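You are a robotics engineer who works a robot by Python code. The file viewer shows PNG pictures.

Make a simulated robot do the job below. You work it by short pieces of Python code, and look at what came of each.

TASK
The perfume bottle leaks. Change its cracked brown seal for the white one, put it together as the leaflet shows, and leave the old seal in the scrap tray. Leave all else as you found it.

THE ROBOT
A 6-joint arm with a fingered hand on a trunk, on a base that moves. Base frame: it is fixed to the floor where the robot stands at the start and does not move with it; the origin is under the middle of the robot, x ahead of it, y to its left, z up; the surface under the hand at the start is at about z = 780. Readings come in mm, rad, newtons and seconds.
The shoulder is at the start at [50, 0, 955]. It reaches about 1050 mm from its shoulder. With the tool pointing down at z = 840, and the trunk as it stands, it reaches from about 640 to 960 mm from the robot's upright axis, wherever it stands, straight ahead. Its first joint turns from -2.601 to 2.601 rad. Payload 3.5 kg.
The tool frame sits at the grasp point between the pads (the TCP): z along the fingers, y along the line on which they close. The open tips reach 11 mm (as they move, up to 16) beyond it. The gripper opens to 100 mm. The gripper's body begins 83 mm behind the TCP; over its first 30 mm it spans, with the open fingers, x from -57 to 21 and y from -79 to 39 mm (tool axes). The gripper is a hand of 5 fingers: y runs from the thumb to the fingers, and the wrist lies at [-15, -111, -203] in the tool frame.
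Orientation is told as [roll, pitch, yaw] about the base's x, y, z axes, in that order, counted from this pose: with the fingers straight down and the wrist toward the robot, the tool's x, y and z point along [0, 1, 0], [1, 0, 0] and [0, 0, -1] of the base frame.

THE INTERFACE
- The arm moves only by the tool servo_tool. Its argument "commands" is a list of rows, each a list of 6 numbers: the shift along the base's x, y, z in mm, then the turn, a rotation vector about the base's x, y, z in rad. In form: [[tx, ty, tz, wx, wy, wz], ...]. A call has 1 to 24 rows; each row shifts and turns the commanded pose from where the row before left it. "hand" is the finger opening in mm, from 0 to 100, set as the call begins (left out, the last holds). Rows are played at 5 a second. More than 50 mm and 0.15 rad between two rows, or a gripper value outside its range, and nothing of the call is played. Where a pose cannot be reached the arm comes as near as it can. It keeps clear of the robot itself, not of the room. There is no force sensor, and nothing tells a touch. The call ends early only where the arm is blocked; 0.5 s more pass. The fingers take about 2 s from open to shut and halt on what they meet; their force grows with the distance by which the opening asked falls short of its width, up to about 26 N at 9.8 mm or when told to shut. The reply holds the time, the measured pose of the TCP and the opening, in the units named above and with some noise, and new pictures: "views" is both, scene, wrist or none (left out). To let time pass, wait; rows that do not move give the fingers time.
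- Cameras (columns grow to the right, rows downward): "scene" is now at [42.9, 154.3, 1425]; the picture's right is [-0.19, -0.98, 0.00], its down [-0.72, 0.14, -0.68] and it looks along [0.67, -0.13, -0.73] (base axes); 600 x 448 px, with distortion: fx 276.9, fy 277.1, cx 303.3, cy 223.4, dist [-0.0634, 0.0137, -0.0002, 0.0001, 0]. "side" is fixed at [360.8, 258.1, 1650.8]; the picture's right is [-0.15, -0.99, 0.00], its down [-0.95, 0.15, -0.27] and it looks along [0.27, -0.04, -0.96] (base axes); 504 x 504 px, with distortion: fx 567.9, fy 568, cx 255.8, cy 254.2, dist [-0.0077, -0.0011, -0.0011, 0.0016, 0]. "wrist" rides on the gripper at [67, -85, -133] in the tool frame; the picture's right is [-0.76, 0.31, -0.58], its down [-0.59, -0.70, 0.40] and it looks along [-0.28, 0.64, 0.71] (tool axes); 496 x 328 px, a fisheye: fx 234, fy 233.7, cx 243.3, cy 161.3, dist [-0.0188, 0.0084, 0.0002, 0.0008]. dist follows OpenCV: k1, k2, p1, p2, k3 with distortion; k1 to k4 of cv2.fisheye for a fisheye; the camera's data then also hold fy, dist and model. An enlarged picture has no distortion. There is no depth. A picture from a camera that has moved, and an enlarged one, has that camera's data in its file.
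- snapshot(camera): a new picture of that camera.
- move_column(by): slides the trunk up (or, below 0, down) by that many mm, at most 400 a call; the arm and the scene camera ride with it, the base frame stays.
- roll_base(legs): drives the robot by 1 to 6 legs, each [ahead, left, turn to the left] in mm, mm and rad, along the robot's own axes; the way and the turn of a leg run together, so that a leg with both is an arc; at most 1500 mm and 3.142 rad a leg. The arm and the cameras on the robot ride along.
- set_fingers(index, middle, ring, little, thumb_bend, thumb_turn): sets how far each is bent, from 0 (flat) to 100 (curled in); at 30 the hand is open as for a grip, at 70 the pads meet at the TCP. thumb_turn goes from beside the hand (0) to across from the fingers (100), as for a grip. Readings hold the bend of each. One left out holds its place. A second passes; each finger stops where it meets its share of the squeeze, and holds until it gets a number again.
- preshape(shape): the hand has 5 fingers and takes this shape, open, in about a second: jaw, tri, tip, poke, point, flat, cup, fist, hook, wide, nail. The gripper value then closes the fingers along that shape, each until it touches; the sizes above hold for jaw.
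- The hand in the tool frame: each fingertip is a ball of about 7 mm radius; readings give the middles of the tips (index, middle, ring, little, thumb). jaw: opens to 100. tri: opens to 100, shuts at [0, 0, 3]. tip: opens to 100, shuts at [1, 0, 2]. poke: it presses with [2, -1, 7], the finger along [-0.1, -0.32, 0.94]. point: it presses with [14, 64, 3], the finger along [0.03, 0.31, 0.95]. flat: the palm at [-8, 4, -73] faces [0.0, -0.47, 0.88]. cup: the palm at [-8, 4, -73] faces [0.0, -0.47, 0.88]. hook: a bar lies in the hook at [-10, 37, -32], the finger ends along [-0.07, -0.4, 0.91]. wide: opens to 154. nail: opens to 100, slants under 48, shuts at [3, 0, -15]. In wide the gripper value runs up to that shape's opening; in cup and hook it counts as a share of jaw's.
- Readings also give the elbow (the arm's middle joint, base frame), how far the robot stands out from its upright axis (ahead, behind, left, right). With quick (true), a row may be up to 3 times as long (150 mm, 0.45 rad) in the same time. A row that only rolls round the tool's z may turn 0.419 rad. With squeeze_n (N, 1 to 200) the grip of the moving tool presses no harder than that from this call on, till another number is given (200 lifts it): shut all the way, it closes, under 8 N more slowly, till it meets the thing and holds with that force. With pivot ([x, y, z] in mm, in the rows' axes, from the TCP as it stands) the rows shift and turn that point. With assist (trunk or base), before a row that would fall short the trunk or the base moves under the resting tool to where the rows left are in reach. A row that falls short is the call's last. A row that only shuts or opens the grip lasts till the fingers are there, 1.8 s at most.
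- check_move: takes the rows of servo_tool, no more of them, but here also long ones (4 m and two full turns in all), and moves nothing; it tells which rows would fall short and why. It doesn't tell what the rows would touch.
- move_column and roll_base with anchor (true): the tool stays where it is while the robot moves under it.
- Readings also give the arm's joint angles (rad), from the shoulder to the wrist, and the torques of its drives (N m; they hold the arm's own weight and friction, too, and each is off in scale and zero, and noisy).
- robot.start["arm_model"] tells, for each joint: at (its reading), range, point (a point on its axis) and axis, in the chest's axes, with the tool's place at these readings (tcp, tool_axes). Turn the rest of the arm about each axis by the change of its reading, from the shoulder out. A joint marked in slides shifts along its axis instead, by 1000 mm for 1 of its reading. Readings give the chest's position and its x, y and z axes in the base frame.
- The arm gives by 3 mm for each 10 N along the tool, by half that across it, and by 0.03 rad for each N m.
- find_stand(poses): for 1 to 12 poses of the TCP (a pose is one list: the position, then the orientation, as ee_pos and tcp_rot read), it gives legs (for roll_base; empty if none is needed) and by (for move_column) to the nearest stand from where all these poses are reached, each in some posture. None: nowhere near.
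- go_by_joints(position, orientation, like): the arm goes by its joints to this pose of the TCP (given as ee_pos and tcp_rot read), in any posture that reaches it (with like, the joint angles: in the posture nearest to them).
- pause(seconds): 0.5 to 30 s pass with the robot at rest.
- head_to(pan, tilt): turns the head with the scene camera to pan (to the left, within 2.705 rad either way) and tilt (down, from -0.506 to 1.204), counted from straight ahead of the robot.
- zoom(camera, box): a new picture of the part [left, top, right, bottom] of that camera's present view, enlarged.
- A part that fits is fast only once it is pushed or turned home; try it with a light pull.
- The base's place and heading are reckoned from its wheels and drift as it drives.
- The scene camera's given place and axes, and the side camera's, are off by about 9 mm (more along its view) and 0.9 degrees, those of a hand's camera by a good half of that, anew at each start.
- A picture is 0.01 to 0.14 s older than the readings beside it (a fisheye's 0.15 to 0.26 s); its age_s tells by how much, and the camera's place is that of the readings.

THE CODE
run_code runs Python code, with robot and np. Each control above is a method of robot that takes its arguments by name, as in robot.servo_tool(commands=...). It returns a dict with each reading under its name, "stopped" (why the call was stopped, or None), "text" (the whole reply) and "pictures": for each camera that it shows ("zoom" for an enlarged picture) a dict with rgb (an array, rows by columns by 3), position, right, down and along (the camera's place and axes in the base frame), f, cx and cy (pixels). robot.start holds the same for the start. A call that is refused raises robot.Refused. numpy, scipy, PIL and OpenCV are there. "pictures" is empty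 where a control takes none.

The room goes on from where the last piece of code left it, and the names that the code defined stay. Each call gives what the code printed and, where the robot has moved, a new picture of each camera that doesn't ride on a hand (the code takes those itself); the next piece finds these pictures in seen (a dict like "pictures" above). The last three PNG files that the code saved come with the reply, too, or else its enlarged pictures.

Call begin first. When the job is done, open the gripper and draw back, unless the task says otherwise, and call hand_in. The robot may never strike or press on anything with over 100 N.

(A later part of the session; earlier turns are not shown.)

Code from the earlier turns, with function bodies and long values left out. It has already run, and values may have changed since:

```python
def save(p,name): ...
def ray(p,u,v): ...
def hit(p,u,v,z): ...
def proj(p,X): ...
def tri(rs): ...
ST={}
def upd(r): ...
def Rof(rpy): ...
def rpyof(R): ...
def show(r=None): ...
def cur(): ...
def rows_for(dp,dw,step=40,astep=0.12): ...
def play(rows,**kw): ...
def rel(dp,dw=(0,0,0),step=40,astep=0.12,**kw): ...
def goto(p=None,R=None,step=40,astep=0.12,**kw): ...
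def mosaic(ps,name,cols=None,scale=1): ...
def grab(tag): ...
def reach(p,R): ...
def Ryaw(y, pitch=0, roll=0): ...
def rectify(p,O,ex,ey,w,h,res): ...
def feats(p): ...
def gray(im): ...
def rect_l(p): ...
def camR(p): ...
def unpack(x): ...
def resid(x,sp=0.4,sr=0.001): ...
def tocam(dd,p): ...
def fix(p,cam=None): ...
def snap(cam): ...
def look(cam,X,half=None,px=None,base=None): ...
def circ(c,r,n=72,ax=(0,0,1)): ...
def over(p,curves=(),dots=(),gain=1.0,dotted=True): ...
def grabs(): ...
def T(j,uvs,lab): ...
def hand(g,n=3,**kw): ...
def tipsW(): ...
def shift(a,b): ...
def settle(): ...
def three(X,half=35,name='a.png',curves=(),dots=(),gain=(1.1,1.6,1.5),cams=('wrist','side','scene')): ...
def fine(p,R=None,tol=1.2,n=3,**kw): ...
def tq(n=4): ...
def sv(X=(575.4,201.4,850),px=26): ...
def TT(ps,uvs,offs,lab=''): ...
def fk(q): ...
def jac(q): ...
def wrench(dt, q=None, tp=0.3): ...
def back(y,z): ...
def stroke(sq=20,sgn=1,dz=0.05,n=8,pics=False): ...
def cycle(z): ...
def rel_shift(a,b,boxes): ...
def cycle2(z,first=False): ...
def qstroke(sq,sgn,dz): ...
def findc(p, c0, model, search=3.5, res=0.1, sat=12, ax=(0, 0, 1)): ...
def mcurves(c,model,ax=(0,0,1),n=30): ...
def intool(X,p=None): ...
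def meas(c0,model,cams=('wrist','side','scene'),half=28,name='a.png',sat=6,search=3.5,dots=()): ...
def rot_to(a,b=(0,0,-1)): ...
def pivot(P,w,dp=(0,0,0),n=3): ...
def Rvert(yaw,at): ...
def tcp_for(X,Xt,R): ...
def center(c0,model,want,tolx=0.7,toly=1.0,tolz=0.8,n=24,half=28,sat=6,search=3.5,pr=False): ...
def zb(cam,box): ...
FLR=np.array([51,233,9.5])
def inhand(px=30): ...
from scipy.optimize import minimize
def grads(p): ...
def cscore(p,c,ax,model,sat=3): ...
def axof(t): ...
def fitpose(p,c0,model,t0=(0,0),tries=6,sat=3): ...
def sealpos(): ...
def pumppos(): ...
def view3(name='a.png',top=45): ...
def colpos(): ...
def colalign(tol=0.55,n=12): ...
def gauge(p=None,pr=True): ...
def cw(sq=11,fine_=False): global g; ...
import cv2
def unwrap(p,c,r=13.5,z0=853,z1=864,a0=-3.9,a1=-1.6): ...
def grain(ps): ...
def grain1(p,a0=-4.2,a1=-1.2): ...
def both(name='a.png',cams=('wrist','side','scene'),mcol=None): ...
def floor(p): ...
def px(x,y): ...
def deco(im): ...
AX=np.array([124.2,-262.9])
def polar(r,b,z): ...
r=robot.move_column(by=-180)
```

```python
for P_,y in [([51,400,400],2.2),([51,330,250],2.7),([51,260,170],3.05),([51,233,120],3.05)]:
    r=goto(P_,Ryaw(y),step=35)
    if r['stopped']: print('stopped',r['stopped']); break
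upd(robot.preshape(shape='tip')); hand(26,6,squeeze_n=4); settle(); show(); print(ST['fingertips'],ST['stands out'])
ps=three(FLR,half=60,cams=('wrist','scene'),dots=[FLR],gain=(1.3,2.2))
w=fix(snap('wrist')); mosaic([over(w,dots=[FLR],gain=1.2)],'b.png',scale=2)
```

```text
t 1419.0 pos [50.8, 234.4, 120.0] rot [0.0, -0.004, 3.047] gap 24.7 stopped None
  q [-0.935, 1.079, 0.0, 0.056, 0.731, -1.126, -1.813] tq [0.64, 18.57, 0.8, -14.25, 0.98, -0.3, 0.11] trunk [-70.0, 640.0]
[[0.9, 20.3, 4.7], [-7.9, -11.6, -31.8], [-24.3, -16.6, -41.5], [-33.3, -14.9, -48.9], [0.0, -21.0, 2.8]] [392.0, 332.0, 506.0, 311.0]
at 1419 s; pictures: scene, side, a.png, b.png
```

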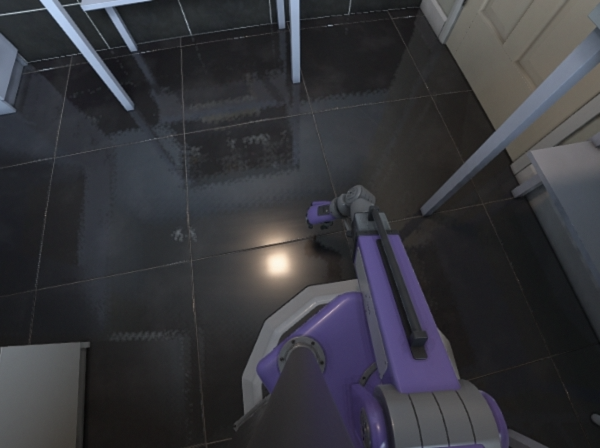

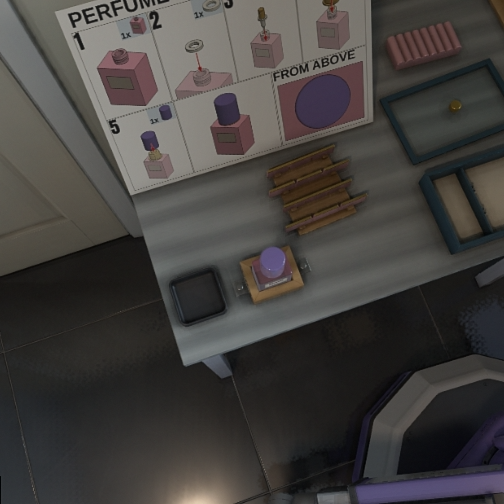

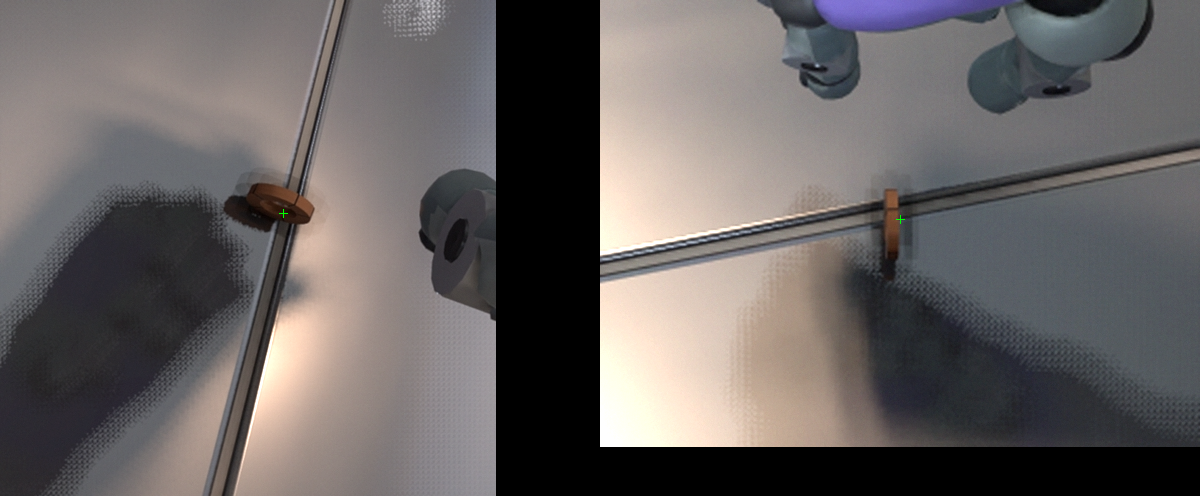

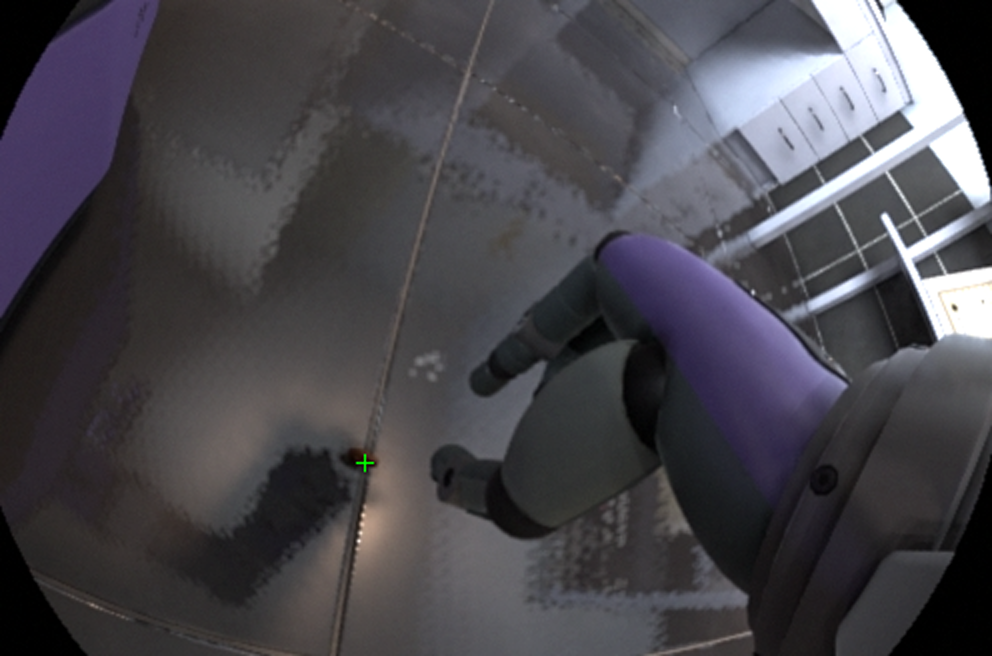

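```python
FV=[]
for P_,y in [([48,233,70],3.05),([20,255,55],3.05),([65,215,60],2.6),([48,233,45],3.05)]:
    ok,tx=reach(P_,Ryaw(y))
    if not ok: print(P_,tx); continue
    goto(P_,Ryaw(y),step=20); settle(); settle(); FV.append(look('wrist',[48,233,9.5],half=22)); print(ST['ee_pos'])
FV.append(look('scene',[48,233,9.5],half=30))
def ringc(c,psi,lean=0):
    ax=np.array([np.cos(psi)*np.cos(lean),np.sin(psi)*np.cos(lean),np.sin(lean)]); c=np.array(c,float)
    return [circ(c+1.5*ax,9.5,30,ax),circ(c-1.5*ax,9.5,30,ax),circ(c+1.5*ax,4.9,20,ax)]
mosaic([over(p,ringc([48,233,9.5],0.05),gain=1.6) for p in FV],'a.png',cols=3)
```

```text
[48.0, 234.3, 69.2]
[19.5, 254.8, 55.8]
[64.1, 214.4, 61.2]
[50.0, 233.9, 42.6]
at 1427 s; pictures: scene, side, a.png
```

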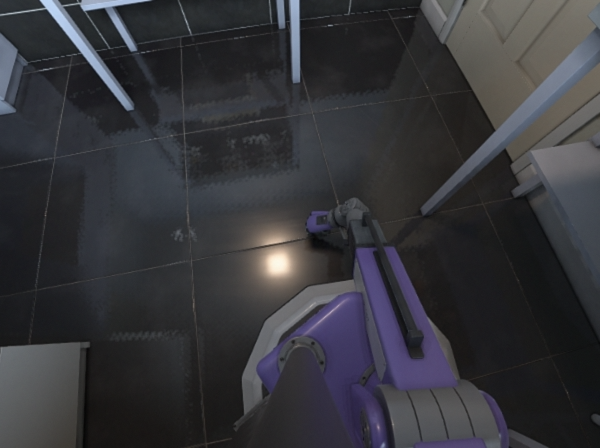

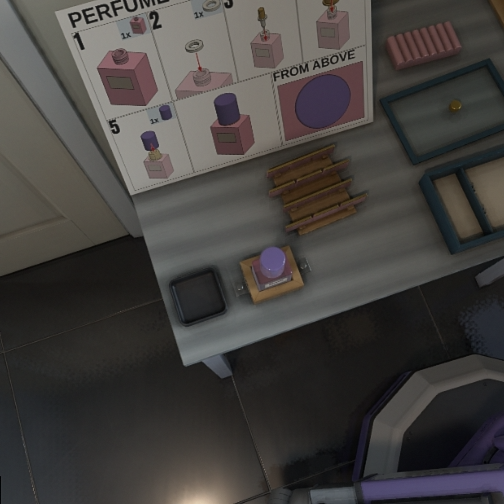

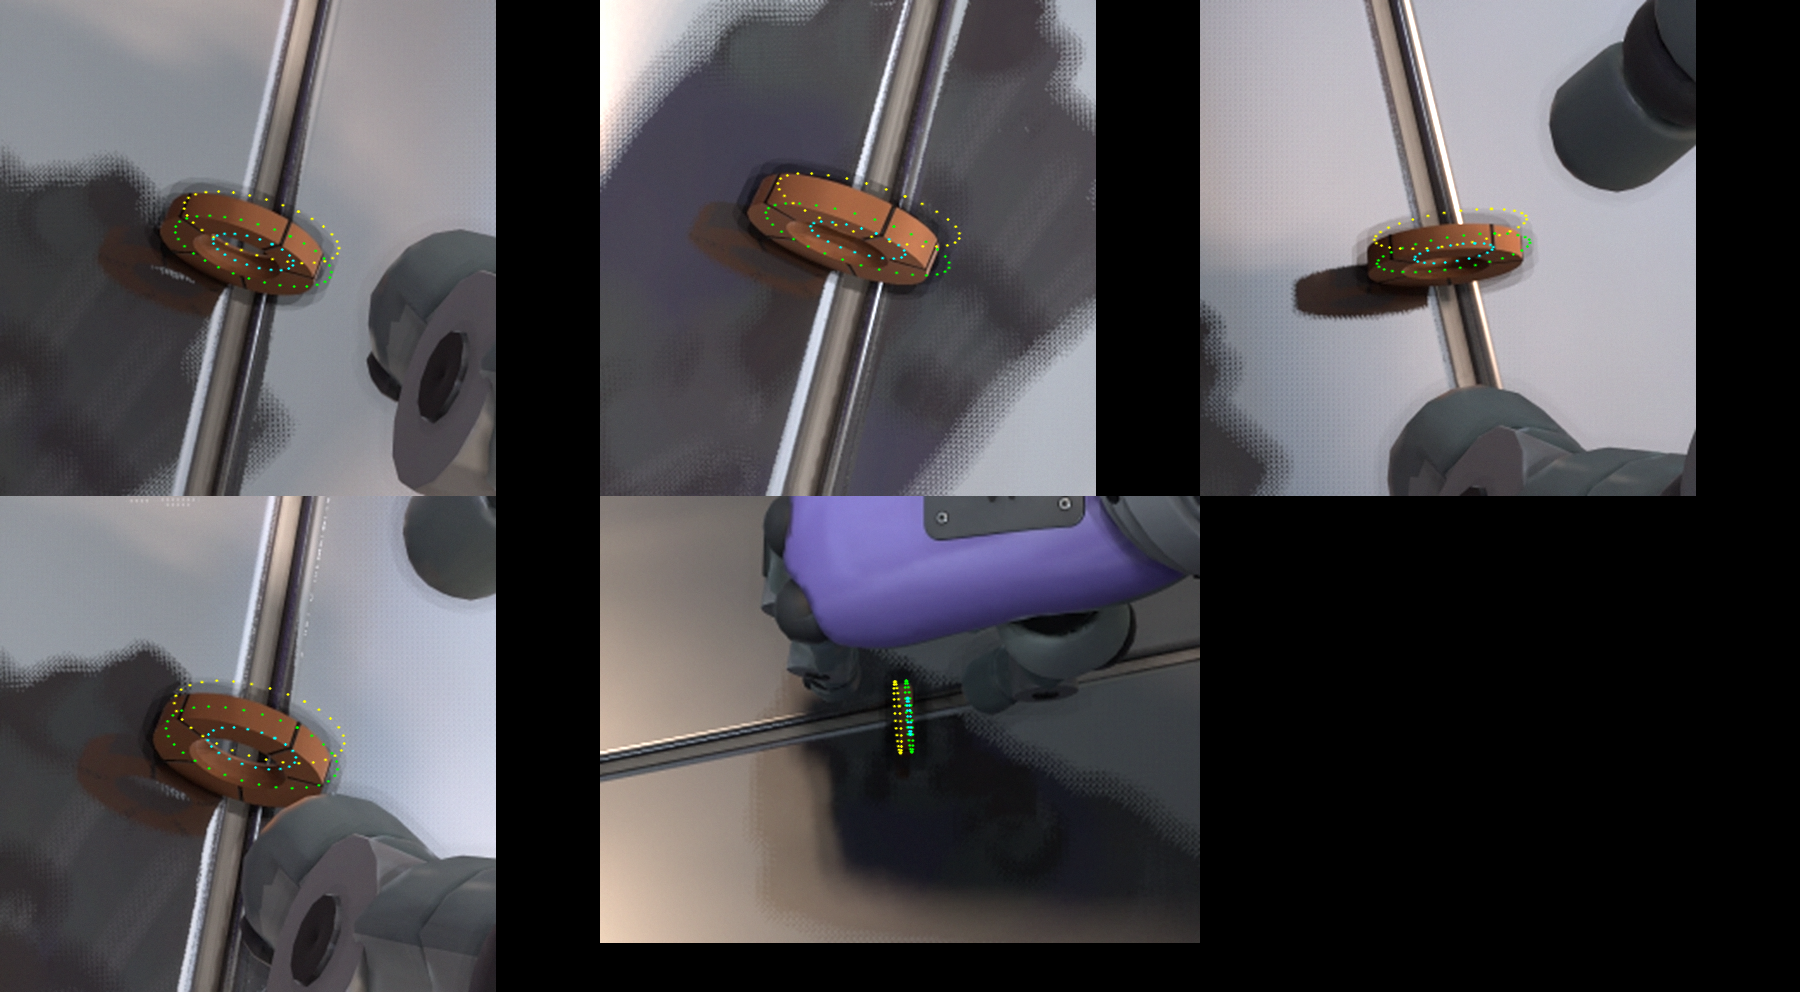

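```python
from scipy.optimize import least_squares
from scipy import ndimage as ndi
def brown(p):
    a=cv2.GaussianBlur(p['rgb'],(0,0),1.0).astype(float); r_,g_,b_=a[...,0],a[...,1],a[...,2]
    m=(r_>1.45*g_)&(r_>1.9*b_)&(r_>30)
    m=cv2.morphologyEx(m.astype('u1'),cv2.MORPH_CLOSE,np.ones((9,9),'u1')); m=cv2.morphologyEx(m,cv2.MORPH_OPEN,np.ones((5,5),'u1'))
    l,n=ndi.label(m); 
    if n==0: return m
    k=np.argmax(ndi.sum(m,l,range(1,n+1)))+1; return (l==k).astype('u1')
def escore(p,c,psi,lean=0,sat=4):
    # edge score along the silhouette (convex hull of both faces) + the visible face
    if '_g' not in p:
        lab=cv2.GaussianBlur(cv2.cvtColor(p['rgb'],cv2.COLOR_RGB2LAB).astype('f4'),(0,0),1.5); lab[...,0]*=0.3
        p['_g']=(cv2.Sobel(lab,cv2.CV_32F,1,0)/8,cv2.Sobel(lab,cv2.CV_32F,0,1)/8)
    gx,gy=p['_g']; ax=np.array([np.cos(psi)*np.cos(lean),np.sin(psi)*np.cos(lean),np.sin(lean)]); c=np.array(c,float)
    uv=np.vstack([proj(p,circ(c+s*1.5*ax,9.5,60,ax)) for s in (1,-1)]).astype('f4'); h=cv2.convexHull(uv)[:,0].astype(float); h=np.vstack([h,h[:1]])
    s=np.r_[0,np.cumsum(np.linalg.norm(np.diff(h,axis=0),axis=1))]; t=np.linspace(0,s[-1],121)[:-1]; q=np.c_[np.interp(t,s,h[:,0]),np.interp(t,s,h[:,1])]
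    tt=np.roll(q,-1,0)-np.roll(q,1,0); n=np.c_[tt[:,1],-tt[:,0]]; n/=np.linalg.norm(n,axis=1)[:,None]
    a=cv2.remap(gx,q[None,:,0].astype('f4'),q[None,:,1].astype('f4'),cv2.INTER_LINEAR)[0]; b=cv2.remap(gy,q[None,:,0].astype('f4'),q[None,:,1].astype('f4'),cv2.INTER_LINEAR)[0]
    gn=np.linalg.norm(a*n[:,:1]+b*n[:,1:],axis=1); return np.tanh(gn/sat).mean()
def fitring(p,c0,psi0,search=2.5):
    g_=np.arange(-search,search+.01,0.5); best=max(((escore(p,c0+np.array([a,b,0]),psi0),a,b) for a in g_ for b in g_))
    x0=np.array([best[1],best[2],0.]); r=minimize(lambda x:-escore(p,c0+np.array([x[0],x[1],0]),psi0+x[2]/10),x0,method='Nelder-Mead',options=dict(initial_simplex=np.vstack([x0,x0+0.3*np.eye(3)]),xatol=0.02,fatol=1e-4))
    return c0+np.array([r.x[0],r.x[1],0]),psi0+r.x[2]/10,-r.fun
ims=[];pts=[]
for p in FV:
    X,ps_,s=fitring(p,np.array([48.5,232.5,9.5]),0.05); print(p['cam'],X,round(ps_,3),round(s,2)); ims.append(over(p,ringc(X,ps_),gain=1.6)); pts.append((p['position'],X))
A_=np.zeros((3,3));b_=np.zeros(3)
for o_,X in pts[:4]:
    d=(X-o_)/np.linalg.norm(X-o_); M=np.eye(3)-np.outer(d,d); A_+=M; b_+=M@o_
print('triangulated',np.linalg.solve(A_,b_))
mosaic(ims,'a.png',cols=3)
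```

```text
wrist [ 49.367 231.404   9.5  ] -0.007 0.6
wrist [ 49.168 231.369   9.5  ] -0.007 0.7
wrist [ 49.878 231.8     9.5  ] -0.009 0.67
wrist [ 50.294 232.109   9.5  ] -0.002 0.57
scene [ 48.682 231.943   9.5  ] -0.027 0.37
triangulated [ 49.698 231.643   9.569]
at 1427 s; pictures: a.png
```

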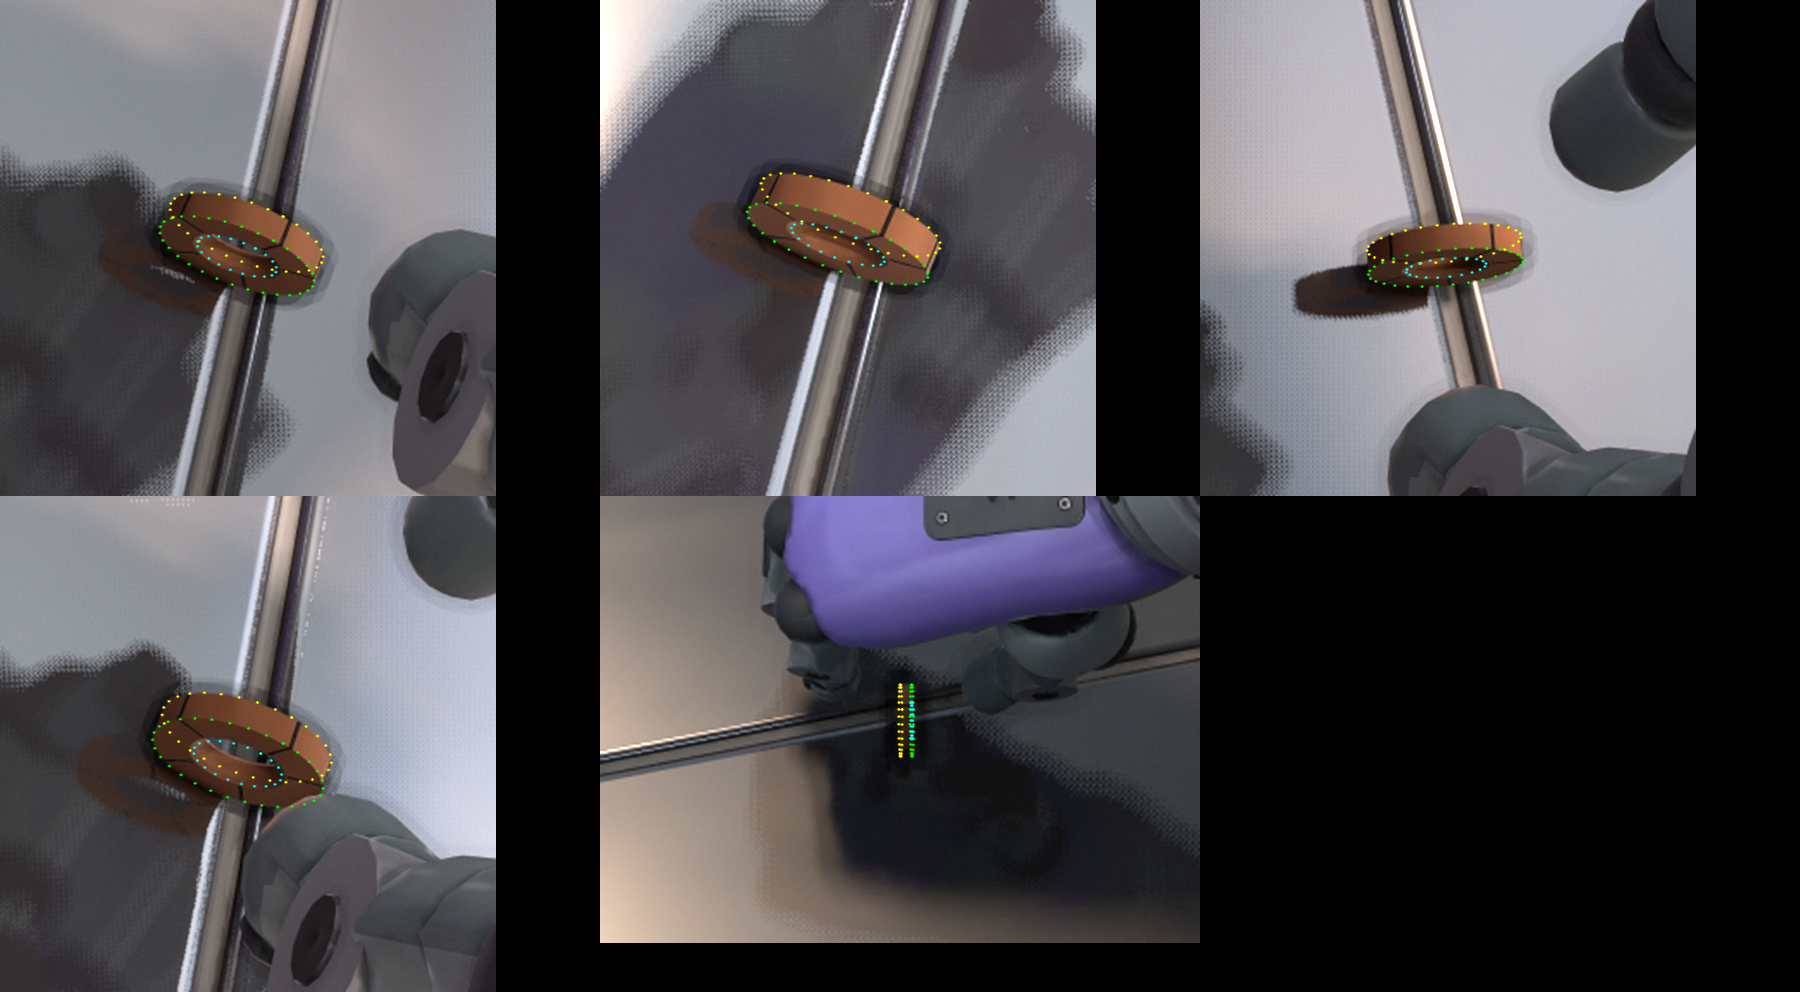

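```python
RG=np.array([49.6,231.7,9.5]); RP=Ryaw(np.pi-0.005)
goto([49.6,231.7,55],RP); settle()
for g_ in (12,6,0):
    hand(g_,6,squeeze_n=4); a=[]
    for i in range(3): settle(); a.append([ST['fingertips'][0],ST['fingertips'][4]])
    print(g_,ST['finger_gap'],np.mean(a,0).tolist())
p,R=cur(); tp=[p+R@x for x in np.mean(a,0)]
ps=three(p+R@np.array([0,0,3.]),half=25,cams=('wrist','scene'),dots=tp,gain=(1.6,2.5))
hand(20,6); print(ST['finger_gap'],ST['fingertips'])
```

```text
12 12.0 [[0.3, 13.199999999999998, 3.7000000000000006], [-0.20000000000000004, -13.9, 3.2999999999999994]]
6 5.7 [[1.0, 10.2, 2.2], [0.9, -10.4, 3.5]]
0 1.7 [[2.4999999999999996, 5.733333333333333, 1.3], [0.8000000000000002, -5.599999999999999, 3.2999999999999994]]
19.6 [[-0.4, 17.4, 2.8], [-8.8, -12.0, -31.9], [-23.7, -16.3, -39.1], [-32.8, -15.9, -49.2], [0.6, -17.6, 3.2]]
at 1441 s; pictures: scene, side, a.png
```

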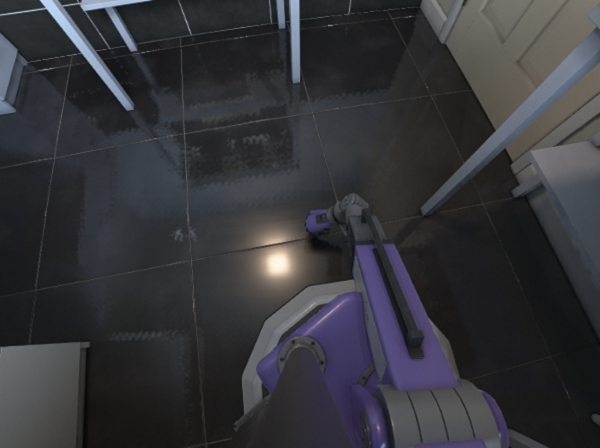

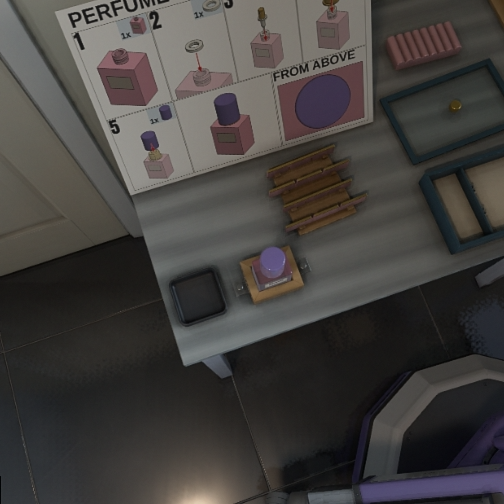

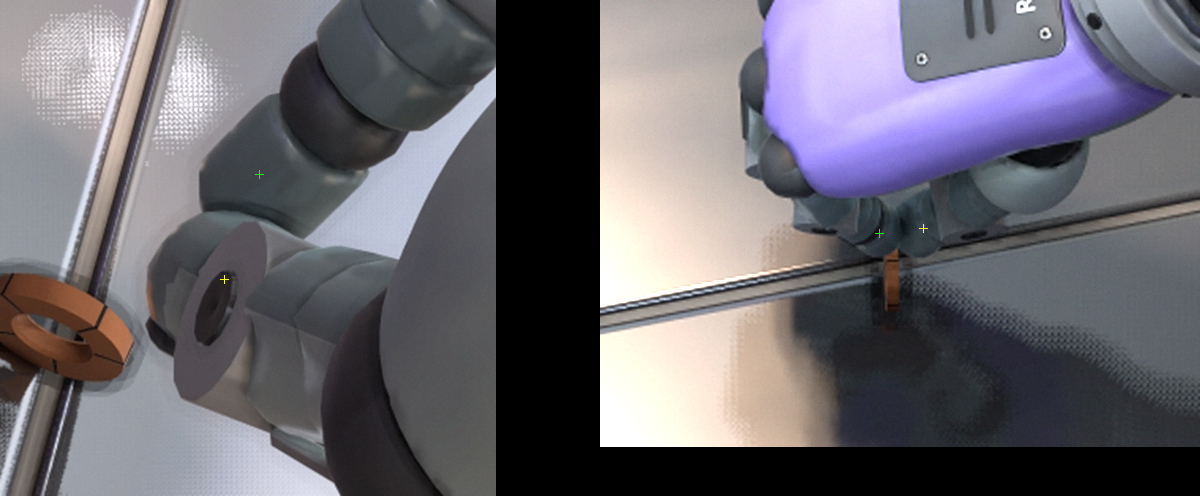

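```python
TG=np.array([49.6,232.7,14.0])
fine([49.6,232.7,34],RP,tol=1.0,step=10)
p=look('wrist',RG,half=22); X,ps_,s=fitring(p,RG,0.0); print(X,ps_,s,intool(X))
t0=tq(2)
goto([49.6,232.7,22],RP,step=4); settle(); goto(TG+[0,0,1.5],RP,step=2.5); settle()
P_=np.mean([ (settle(),ST['ee_pos'])[1] for i in range(3)],0); print(P_,wrench(tq(2)-t0)[:3])
p=look('wrist',RG,half=22); X,ps_,s=fitring(p,RG,0.0); print(X,ps_,s,intool(X))
q=look('scene',RG,half=25); pp,R=cur()
tp=[pp+R@np.array(ST['fingertips'][i]) for i in (0,4)]+[pp+R@np.array([1.0,0,2.8])]
mosaic([over(p,ringc(X,ps_),tp,gain=1.8),over(q,dots=tp,gain=2.8)],'a.png')
```

```text
[ 49.181 232.205   9.5  ] -0.0004899750415170807 0.5340867889475011 [-0.72   3.251 25.108]
[ 50.7   232.5    14.833] [ 0.114 -0.136  0.241]
[ 48.364 231.768   9.5  ] 0.0010514377357505626 0.5188158592957566 [0.759 2.382 5.276]
at 1452 s; pictures: scene, side, a.png
```

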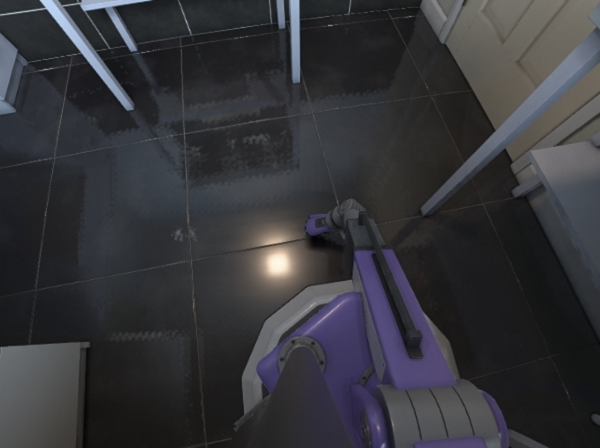

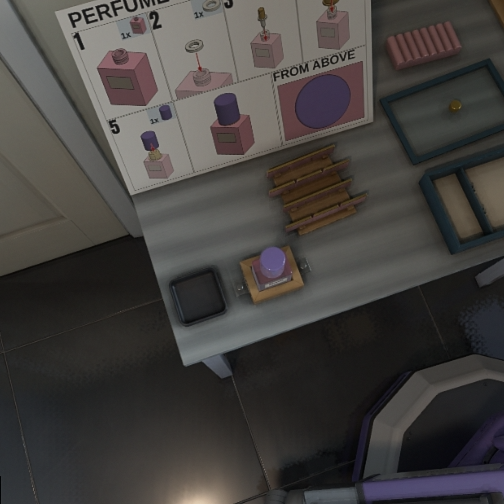

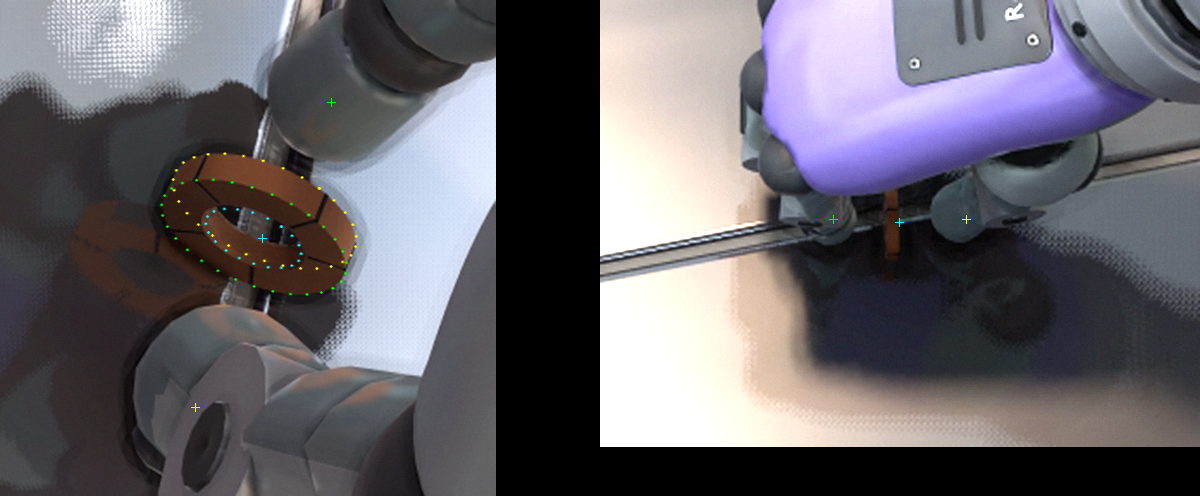

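```python
rel([-0.8,0,-0.3]); settle()
hand(11,5,squeeze_n=5); ims=[]
def two():
    p=look('wrist',cur()[0]+[0,0,-4],half=22); q=look('scene',cur()[0]+[0,0,-4],half=22); return [over(p,gain=1.8),over(q,gain=2.8)]
ims+=two(); print(ST['ee_pos'],ST['finger_gap'])
mosaic(ims,'a.png')
```

```text
[48.2, 233.1, 16.0] 10.6
at 1455 s; pictures: scene, side, a.png
```

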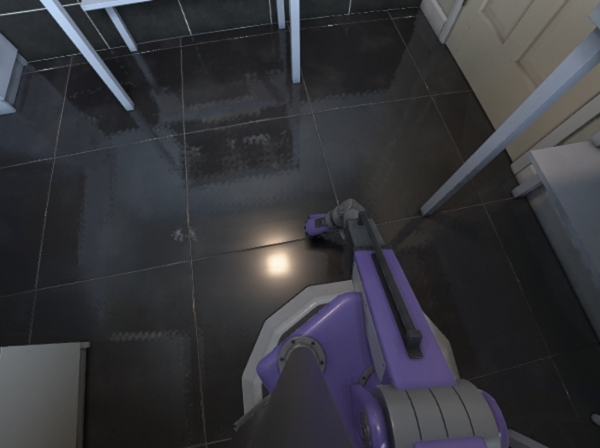

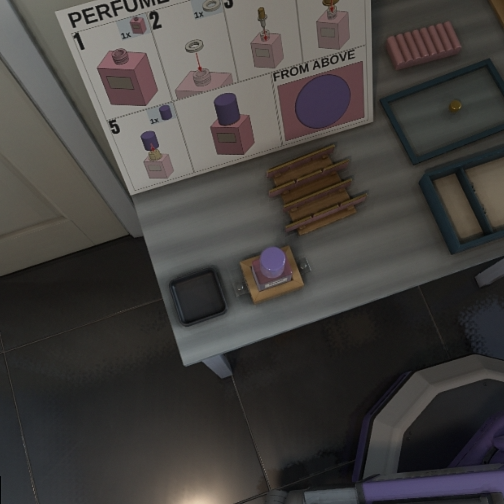

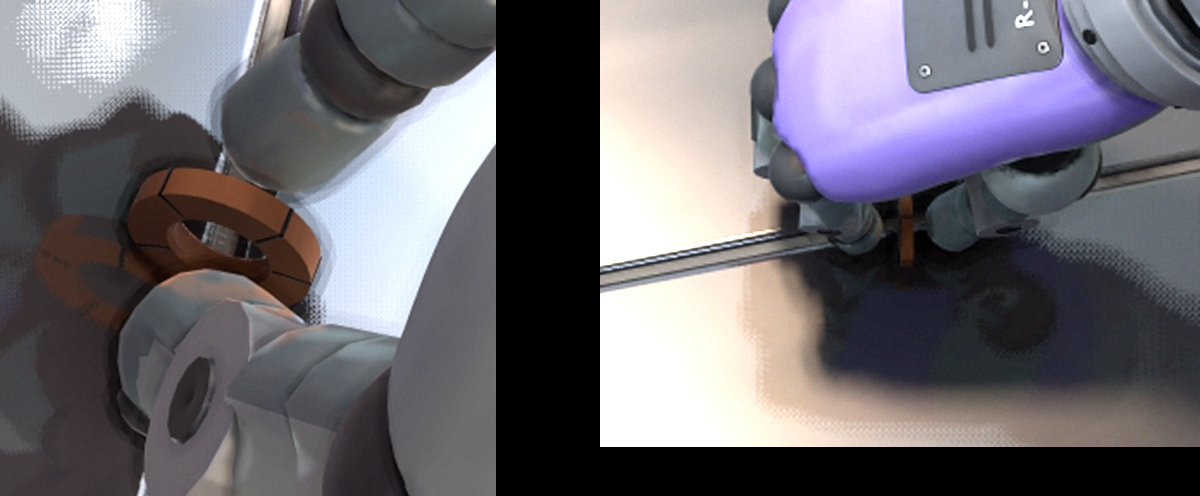

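```python
rel([0.2,0,-1.5]); settle(); print(ST['ee_pos'],wrench(tq(1)-t0)[:3])
hand(0,9,squeeze_n=5); ims=two(); print(ST['finger_gap'],ST['fingertips'][0],ST['fingertips'][4])
rel([0,0,24],step=4); settle(); ims+=two(); print(ST['ee_pos'],ST['finger_gap'],ST['fingertips'][0],ST['fingertips'][4])
mosaic(ims,'a.png',cols=2)
```

```text
[48.5, 231.7, 14.3] [0.296 0.234 0.416]
0.1 [3.5, 3.2, 1.0] [-0.6, -6.9, 3.8]
[48.7, 232.4, 37.8] 0.1 [1.6, 2.9, 1.1] [0.3, -5.2, 3.1]
at 1461 s; pictures: scene, side, a.png
```

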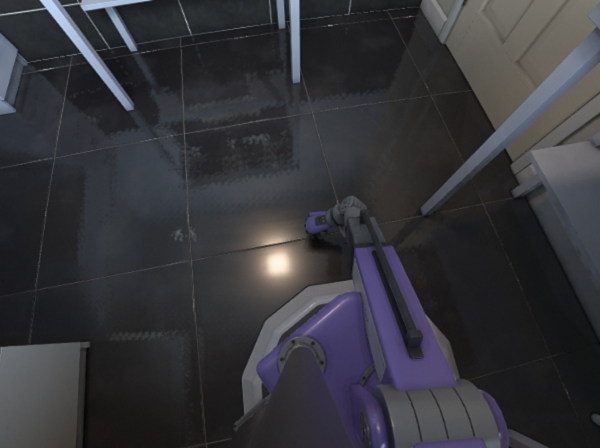

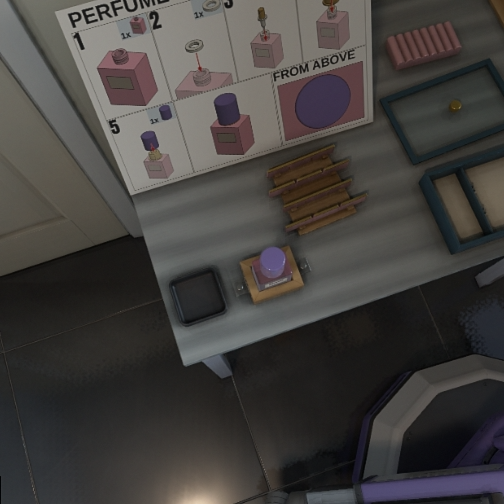

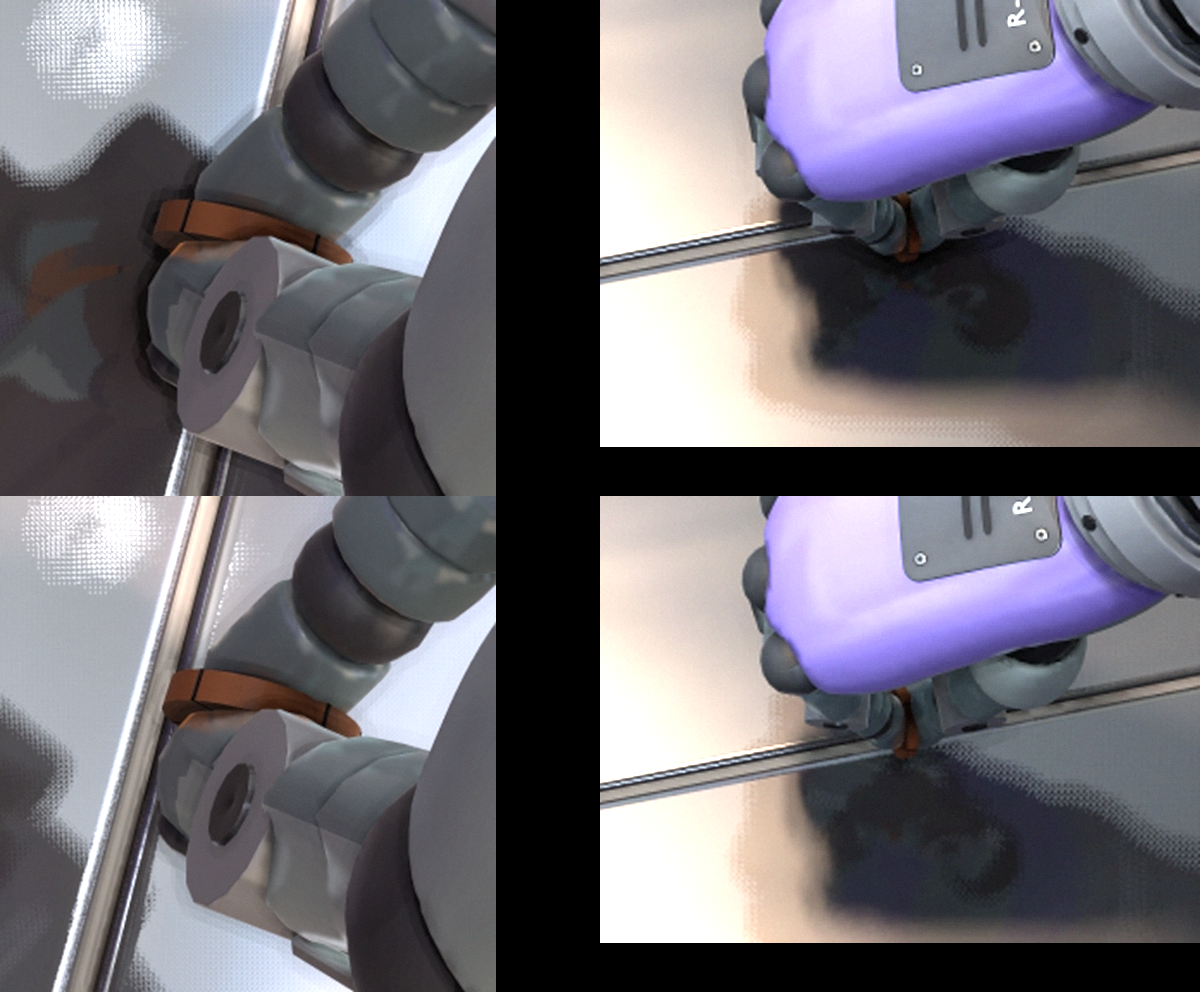

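```python
ims=[]
for i in range(3):
    upd(robot.pause(seconds=3)); print(ST['finger_gap'],ST['fingertips'][0],ST['fingertips'][4]); ims.append(two()[0])
rel([0,25,0],[0,0,-0.3],step=10,astep=0.08); settle(); print(ST['finger_gap'],ST['fingertips'][0],ST['fingertips'][4]); ims.append(two()[0])
mosaic(ims,'a.png',cols=4)
```

```text
0.1 [1.6, 2.9, 1.1] [0.3, -5.2, 3.1]
0.1 [1.6, 2.9, 1.1] [0.3, -5.2, 3.1]
0.1 [1.6, 2.9, 1.1] [0.3, -5.2, 3.1]
0.1 [1.6, 2.9, 1.1] [0.3, -5.2, 3.1]
at 1472 s; pictures: scene, side, a.png
```

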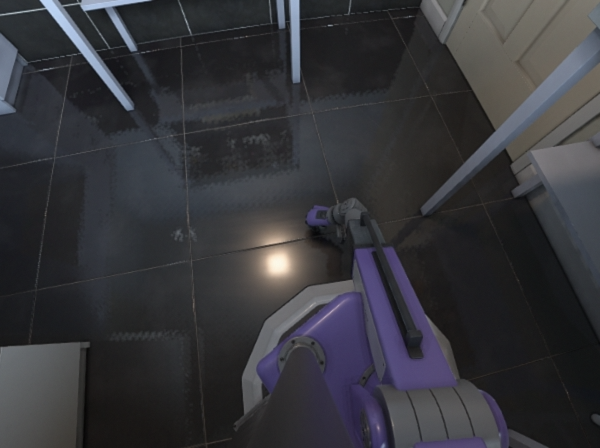

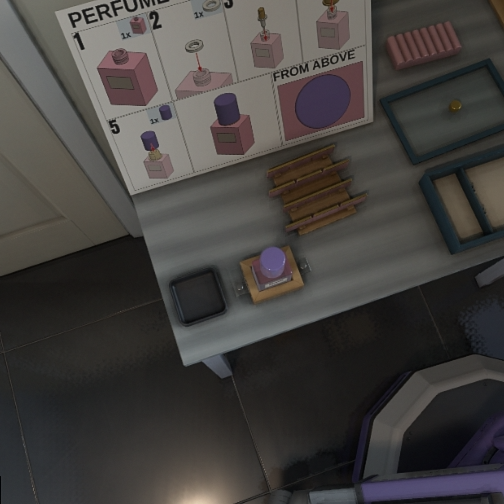

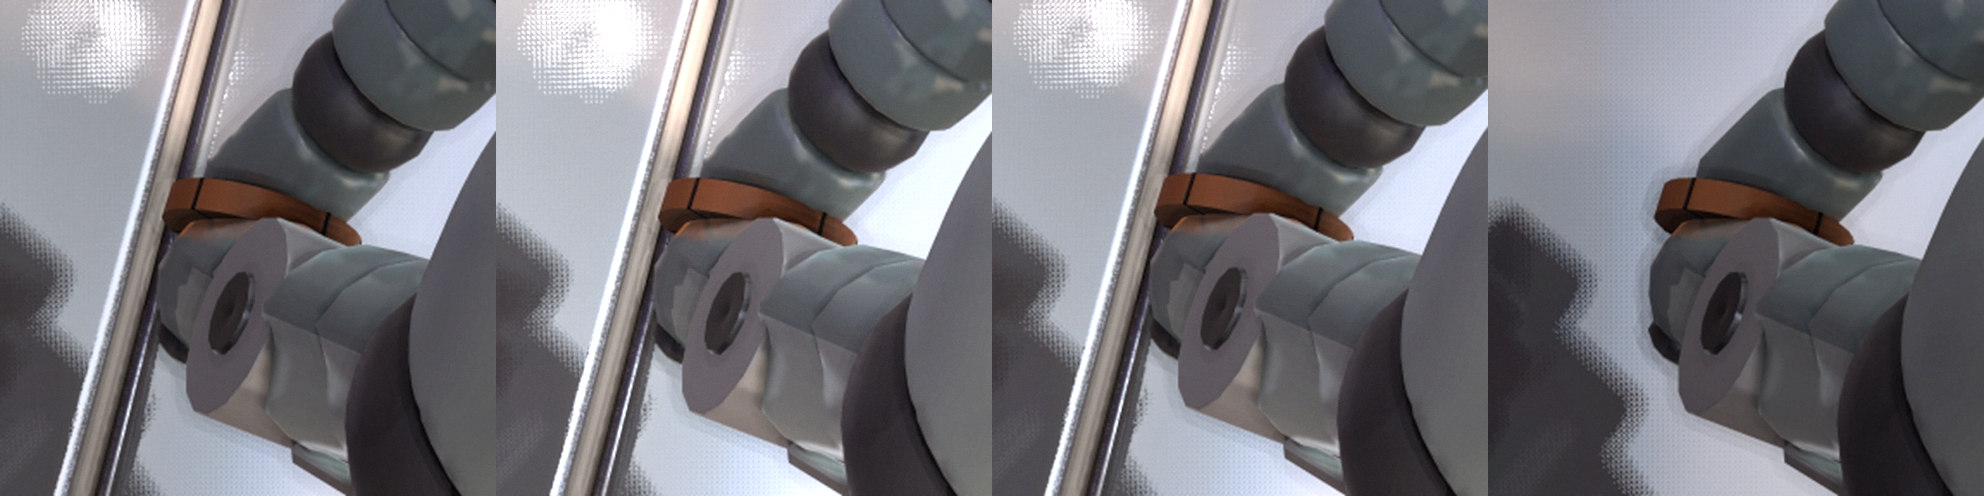

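```python
def held():
    p=look('wrist',cur()[0]+[0,0,-4],half=22); n=int(brown(p).sum()); print(ST['ee_pos'],ST['finger_gap'],'brown px',n); return n>1500,p
ims=[]; good=True
for P_,y in [([51,270,150],2.75),([51,330,250],2.5),([51,400,400],2.1),([49,430,620],1.85)]:
    ok,tx=reach(P_,Ryaw(y))
    if not ok: print(tx); good=False; break
    r=goto(P_,Ryaw(y),step=20,astep=0.06); settle(); h_,p=held(); ims.append(over(p,gain=1.6))
    if r['stopped'] or not h_: good=False; break
if good:
    for by in (190,190):
        r=robot.move_column(by=by); upd(r); settle(); h_,p=held(); ims.append(over(p,gain=1.6))
        if r['stopped'] or not h_: good=False; break
show(); mosaic(ims,'a.png',cols=3)
```

```text
[51.2, 270.7, 153.1] 0.1 brown px 4852
[49.0, 330.2, 247.8] 0.1 brown px 5001
[52.9, 398.4, 400.5] 0.1 brown px 5277
[47.0, 431.2, 620.5] 0.1 brown px 4006
[45.5, 430.7, 810.6] 0.1 brown px 3939
[45.5, 430.2, 999.4] 0.1 brown px 4382
t 1489.3 pos [45.5, 430.2, 999.4] rot [0.0, 0.0, 1.855] gap 0.1 stopped None
  q [-1.059, 1.988, 0.0, 0.136, 0.098, -1.346, -0.145] tq [0.57, 23.64, 0.85, 11.15, 0.27, 1.03, 0.12] trunk [-450.0, 260.0]
at 1489 s; pictures: scene, side, a.png
```

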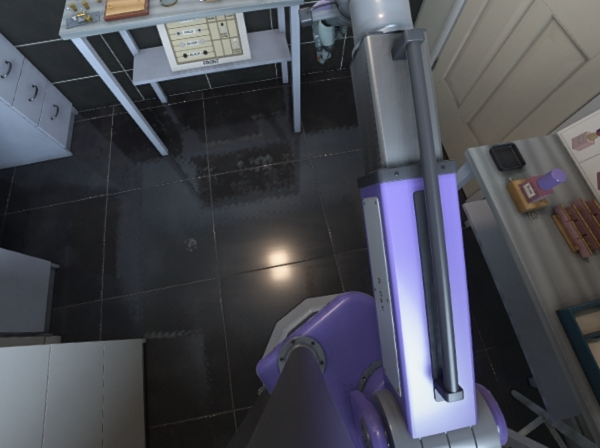

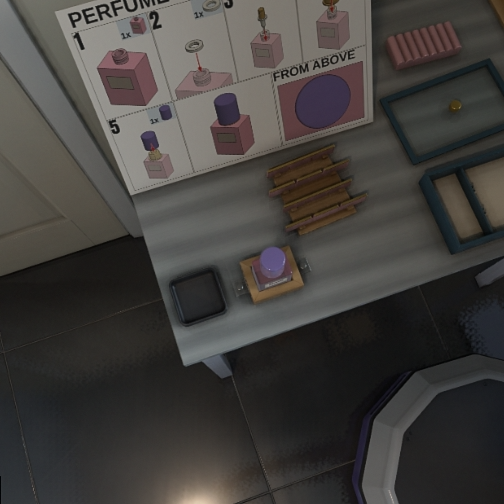

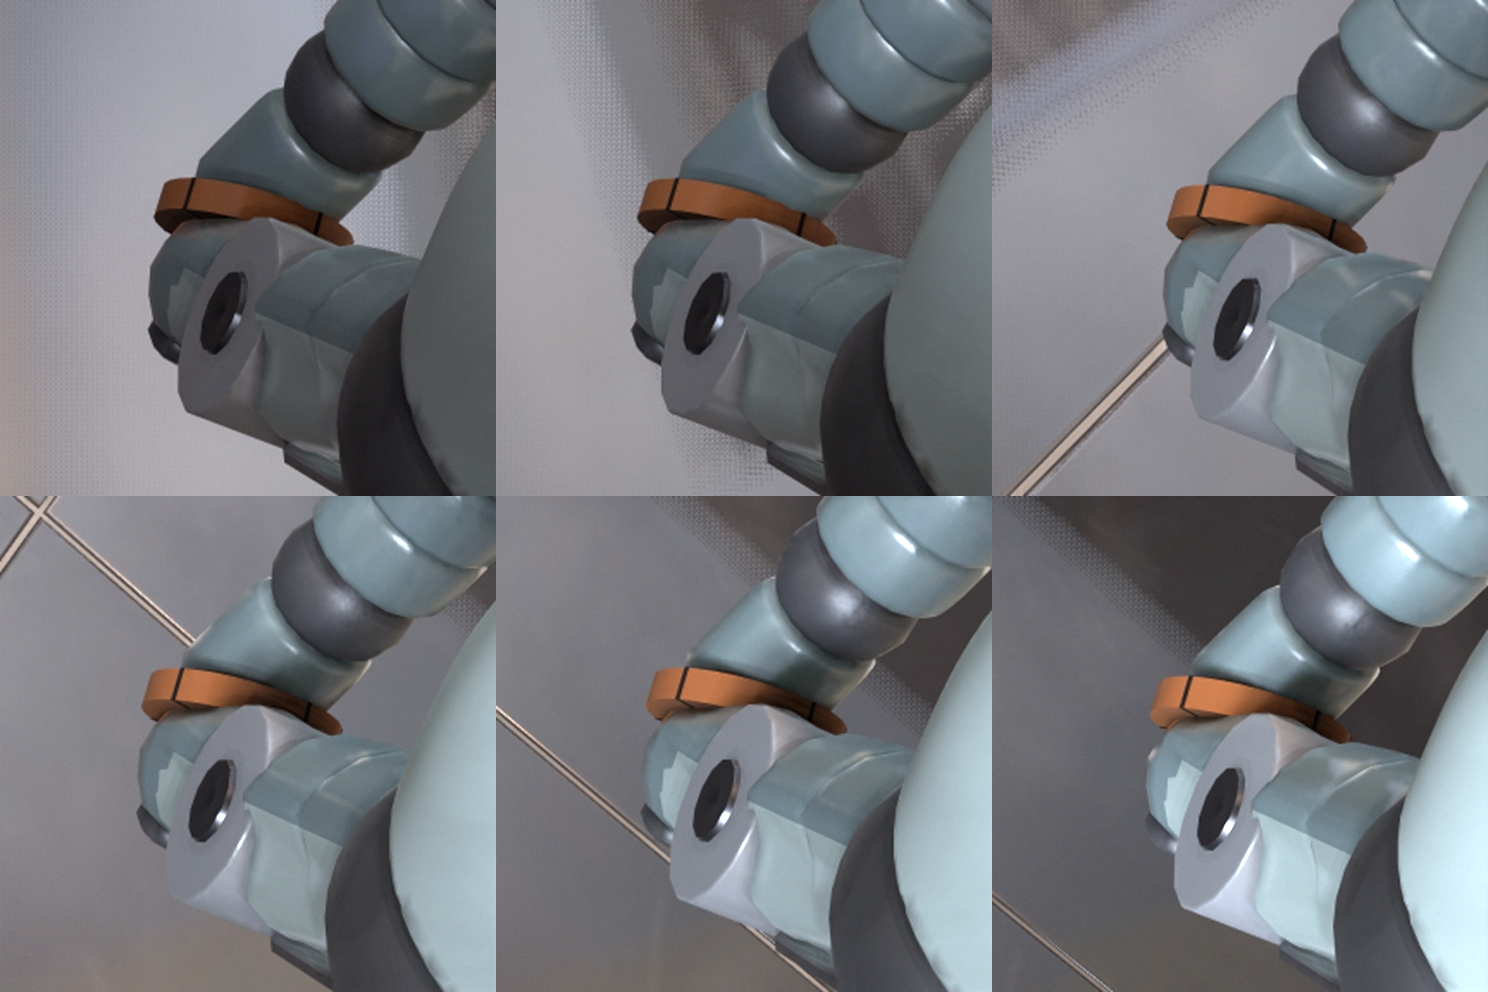

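```python
upd(robot.head_to(pan=0.0,tilt=0.8))
for P_,y in [(polar(705,1.42,990),1.45),(polar(715,1.17,975),0.95),([561,317,950],0.45),([561,317,860],0.45)]:
    ok,tx=reach(P_,Ryaw(y))
    if not ok: print(tx); break
    r=goto(P_,Ryaw(y),step=20,astep=0.06); settle(); h_,p=held()
    if r['stopped'] or not h_: break
show(); print(reach([561,317,795],Ryaw(0.45)))
ps=three([561,317,790],half=70,dots=[[561,317,783]])
```

```text
[231.1, 433.2, 993.2] 0.1 brown px 4304
[403.2, 395.4, 974.1] 0.1 brown px 4000
[561.4, 320.6, 947.8] 0.1 brown px 3693
[559.6, 316.5, 860.3] 0.1 brown px 3698
t 1501.7 pos [559.6, 316.5, 860.3] rot [-0.002, -0.001, 0.449] gap 0.1 stopped None
  q [-0.379, 1.761, 0.0, 0.103, -0.356, -1.216, 0.602] tq [0.63, 23.85, 0.79, 4.66, -0.38, 0.85, 0.11] trunk [-450.0, 260.0]
(True, 'every row is in reach\nfingertips at the last pose, as now bent (base frame): [[561.0, 319.0, 796.0], [551.0, 301.0, 843.0], [554.0, 286.0, 849.0], [559.0, 279.0, 857.0], [555.0, 314.0, 793.0]]')
at 1502 s; pictures: scene, side, a.png
```

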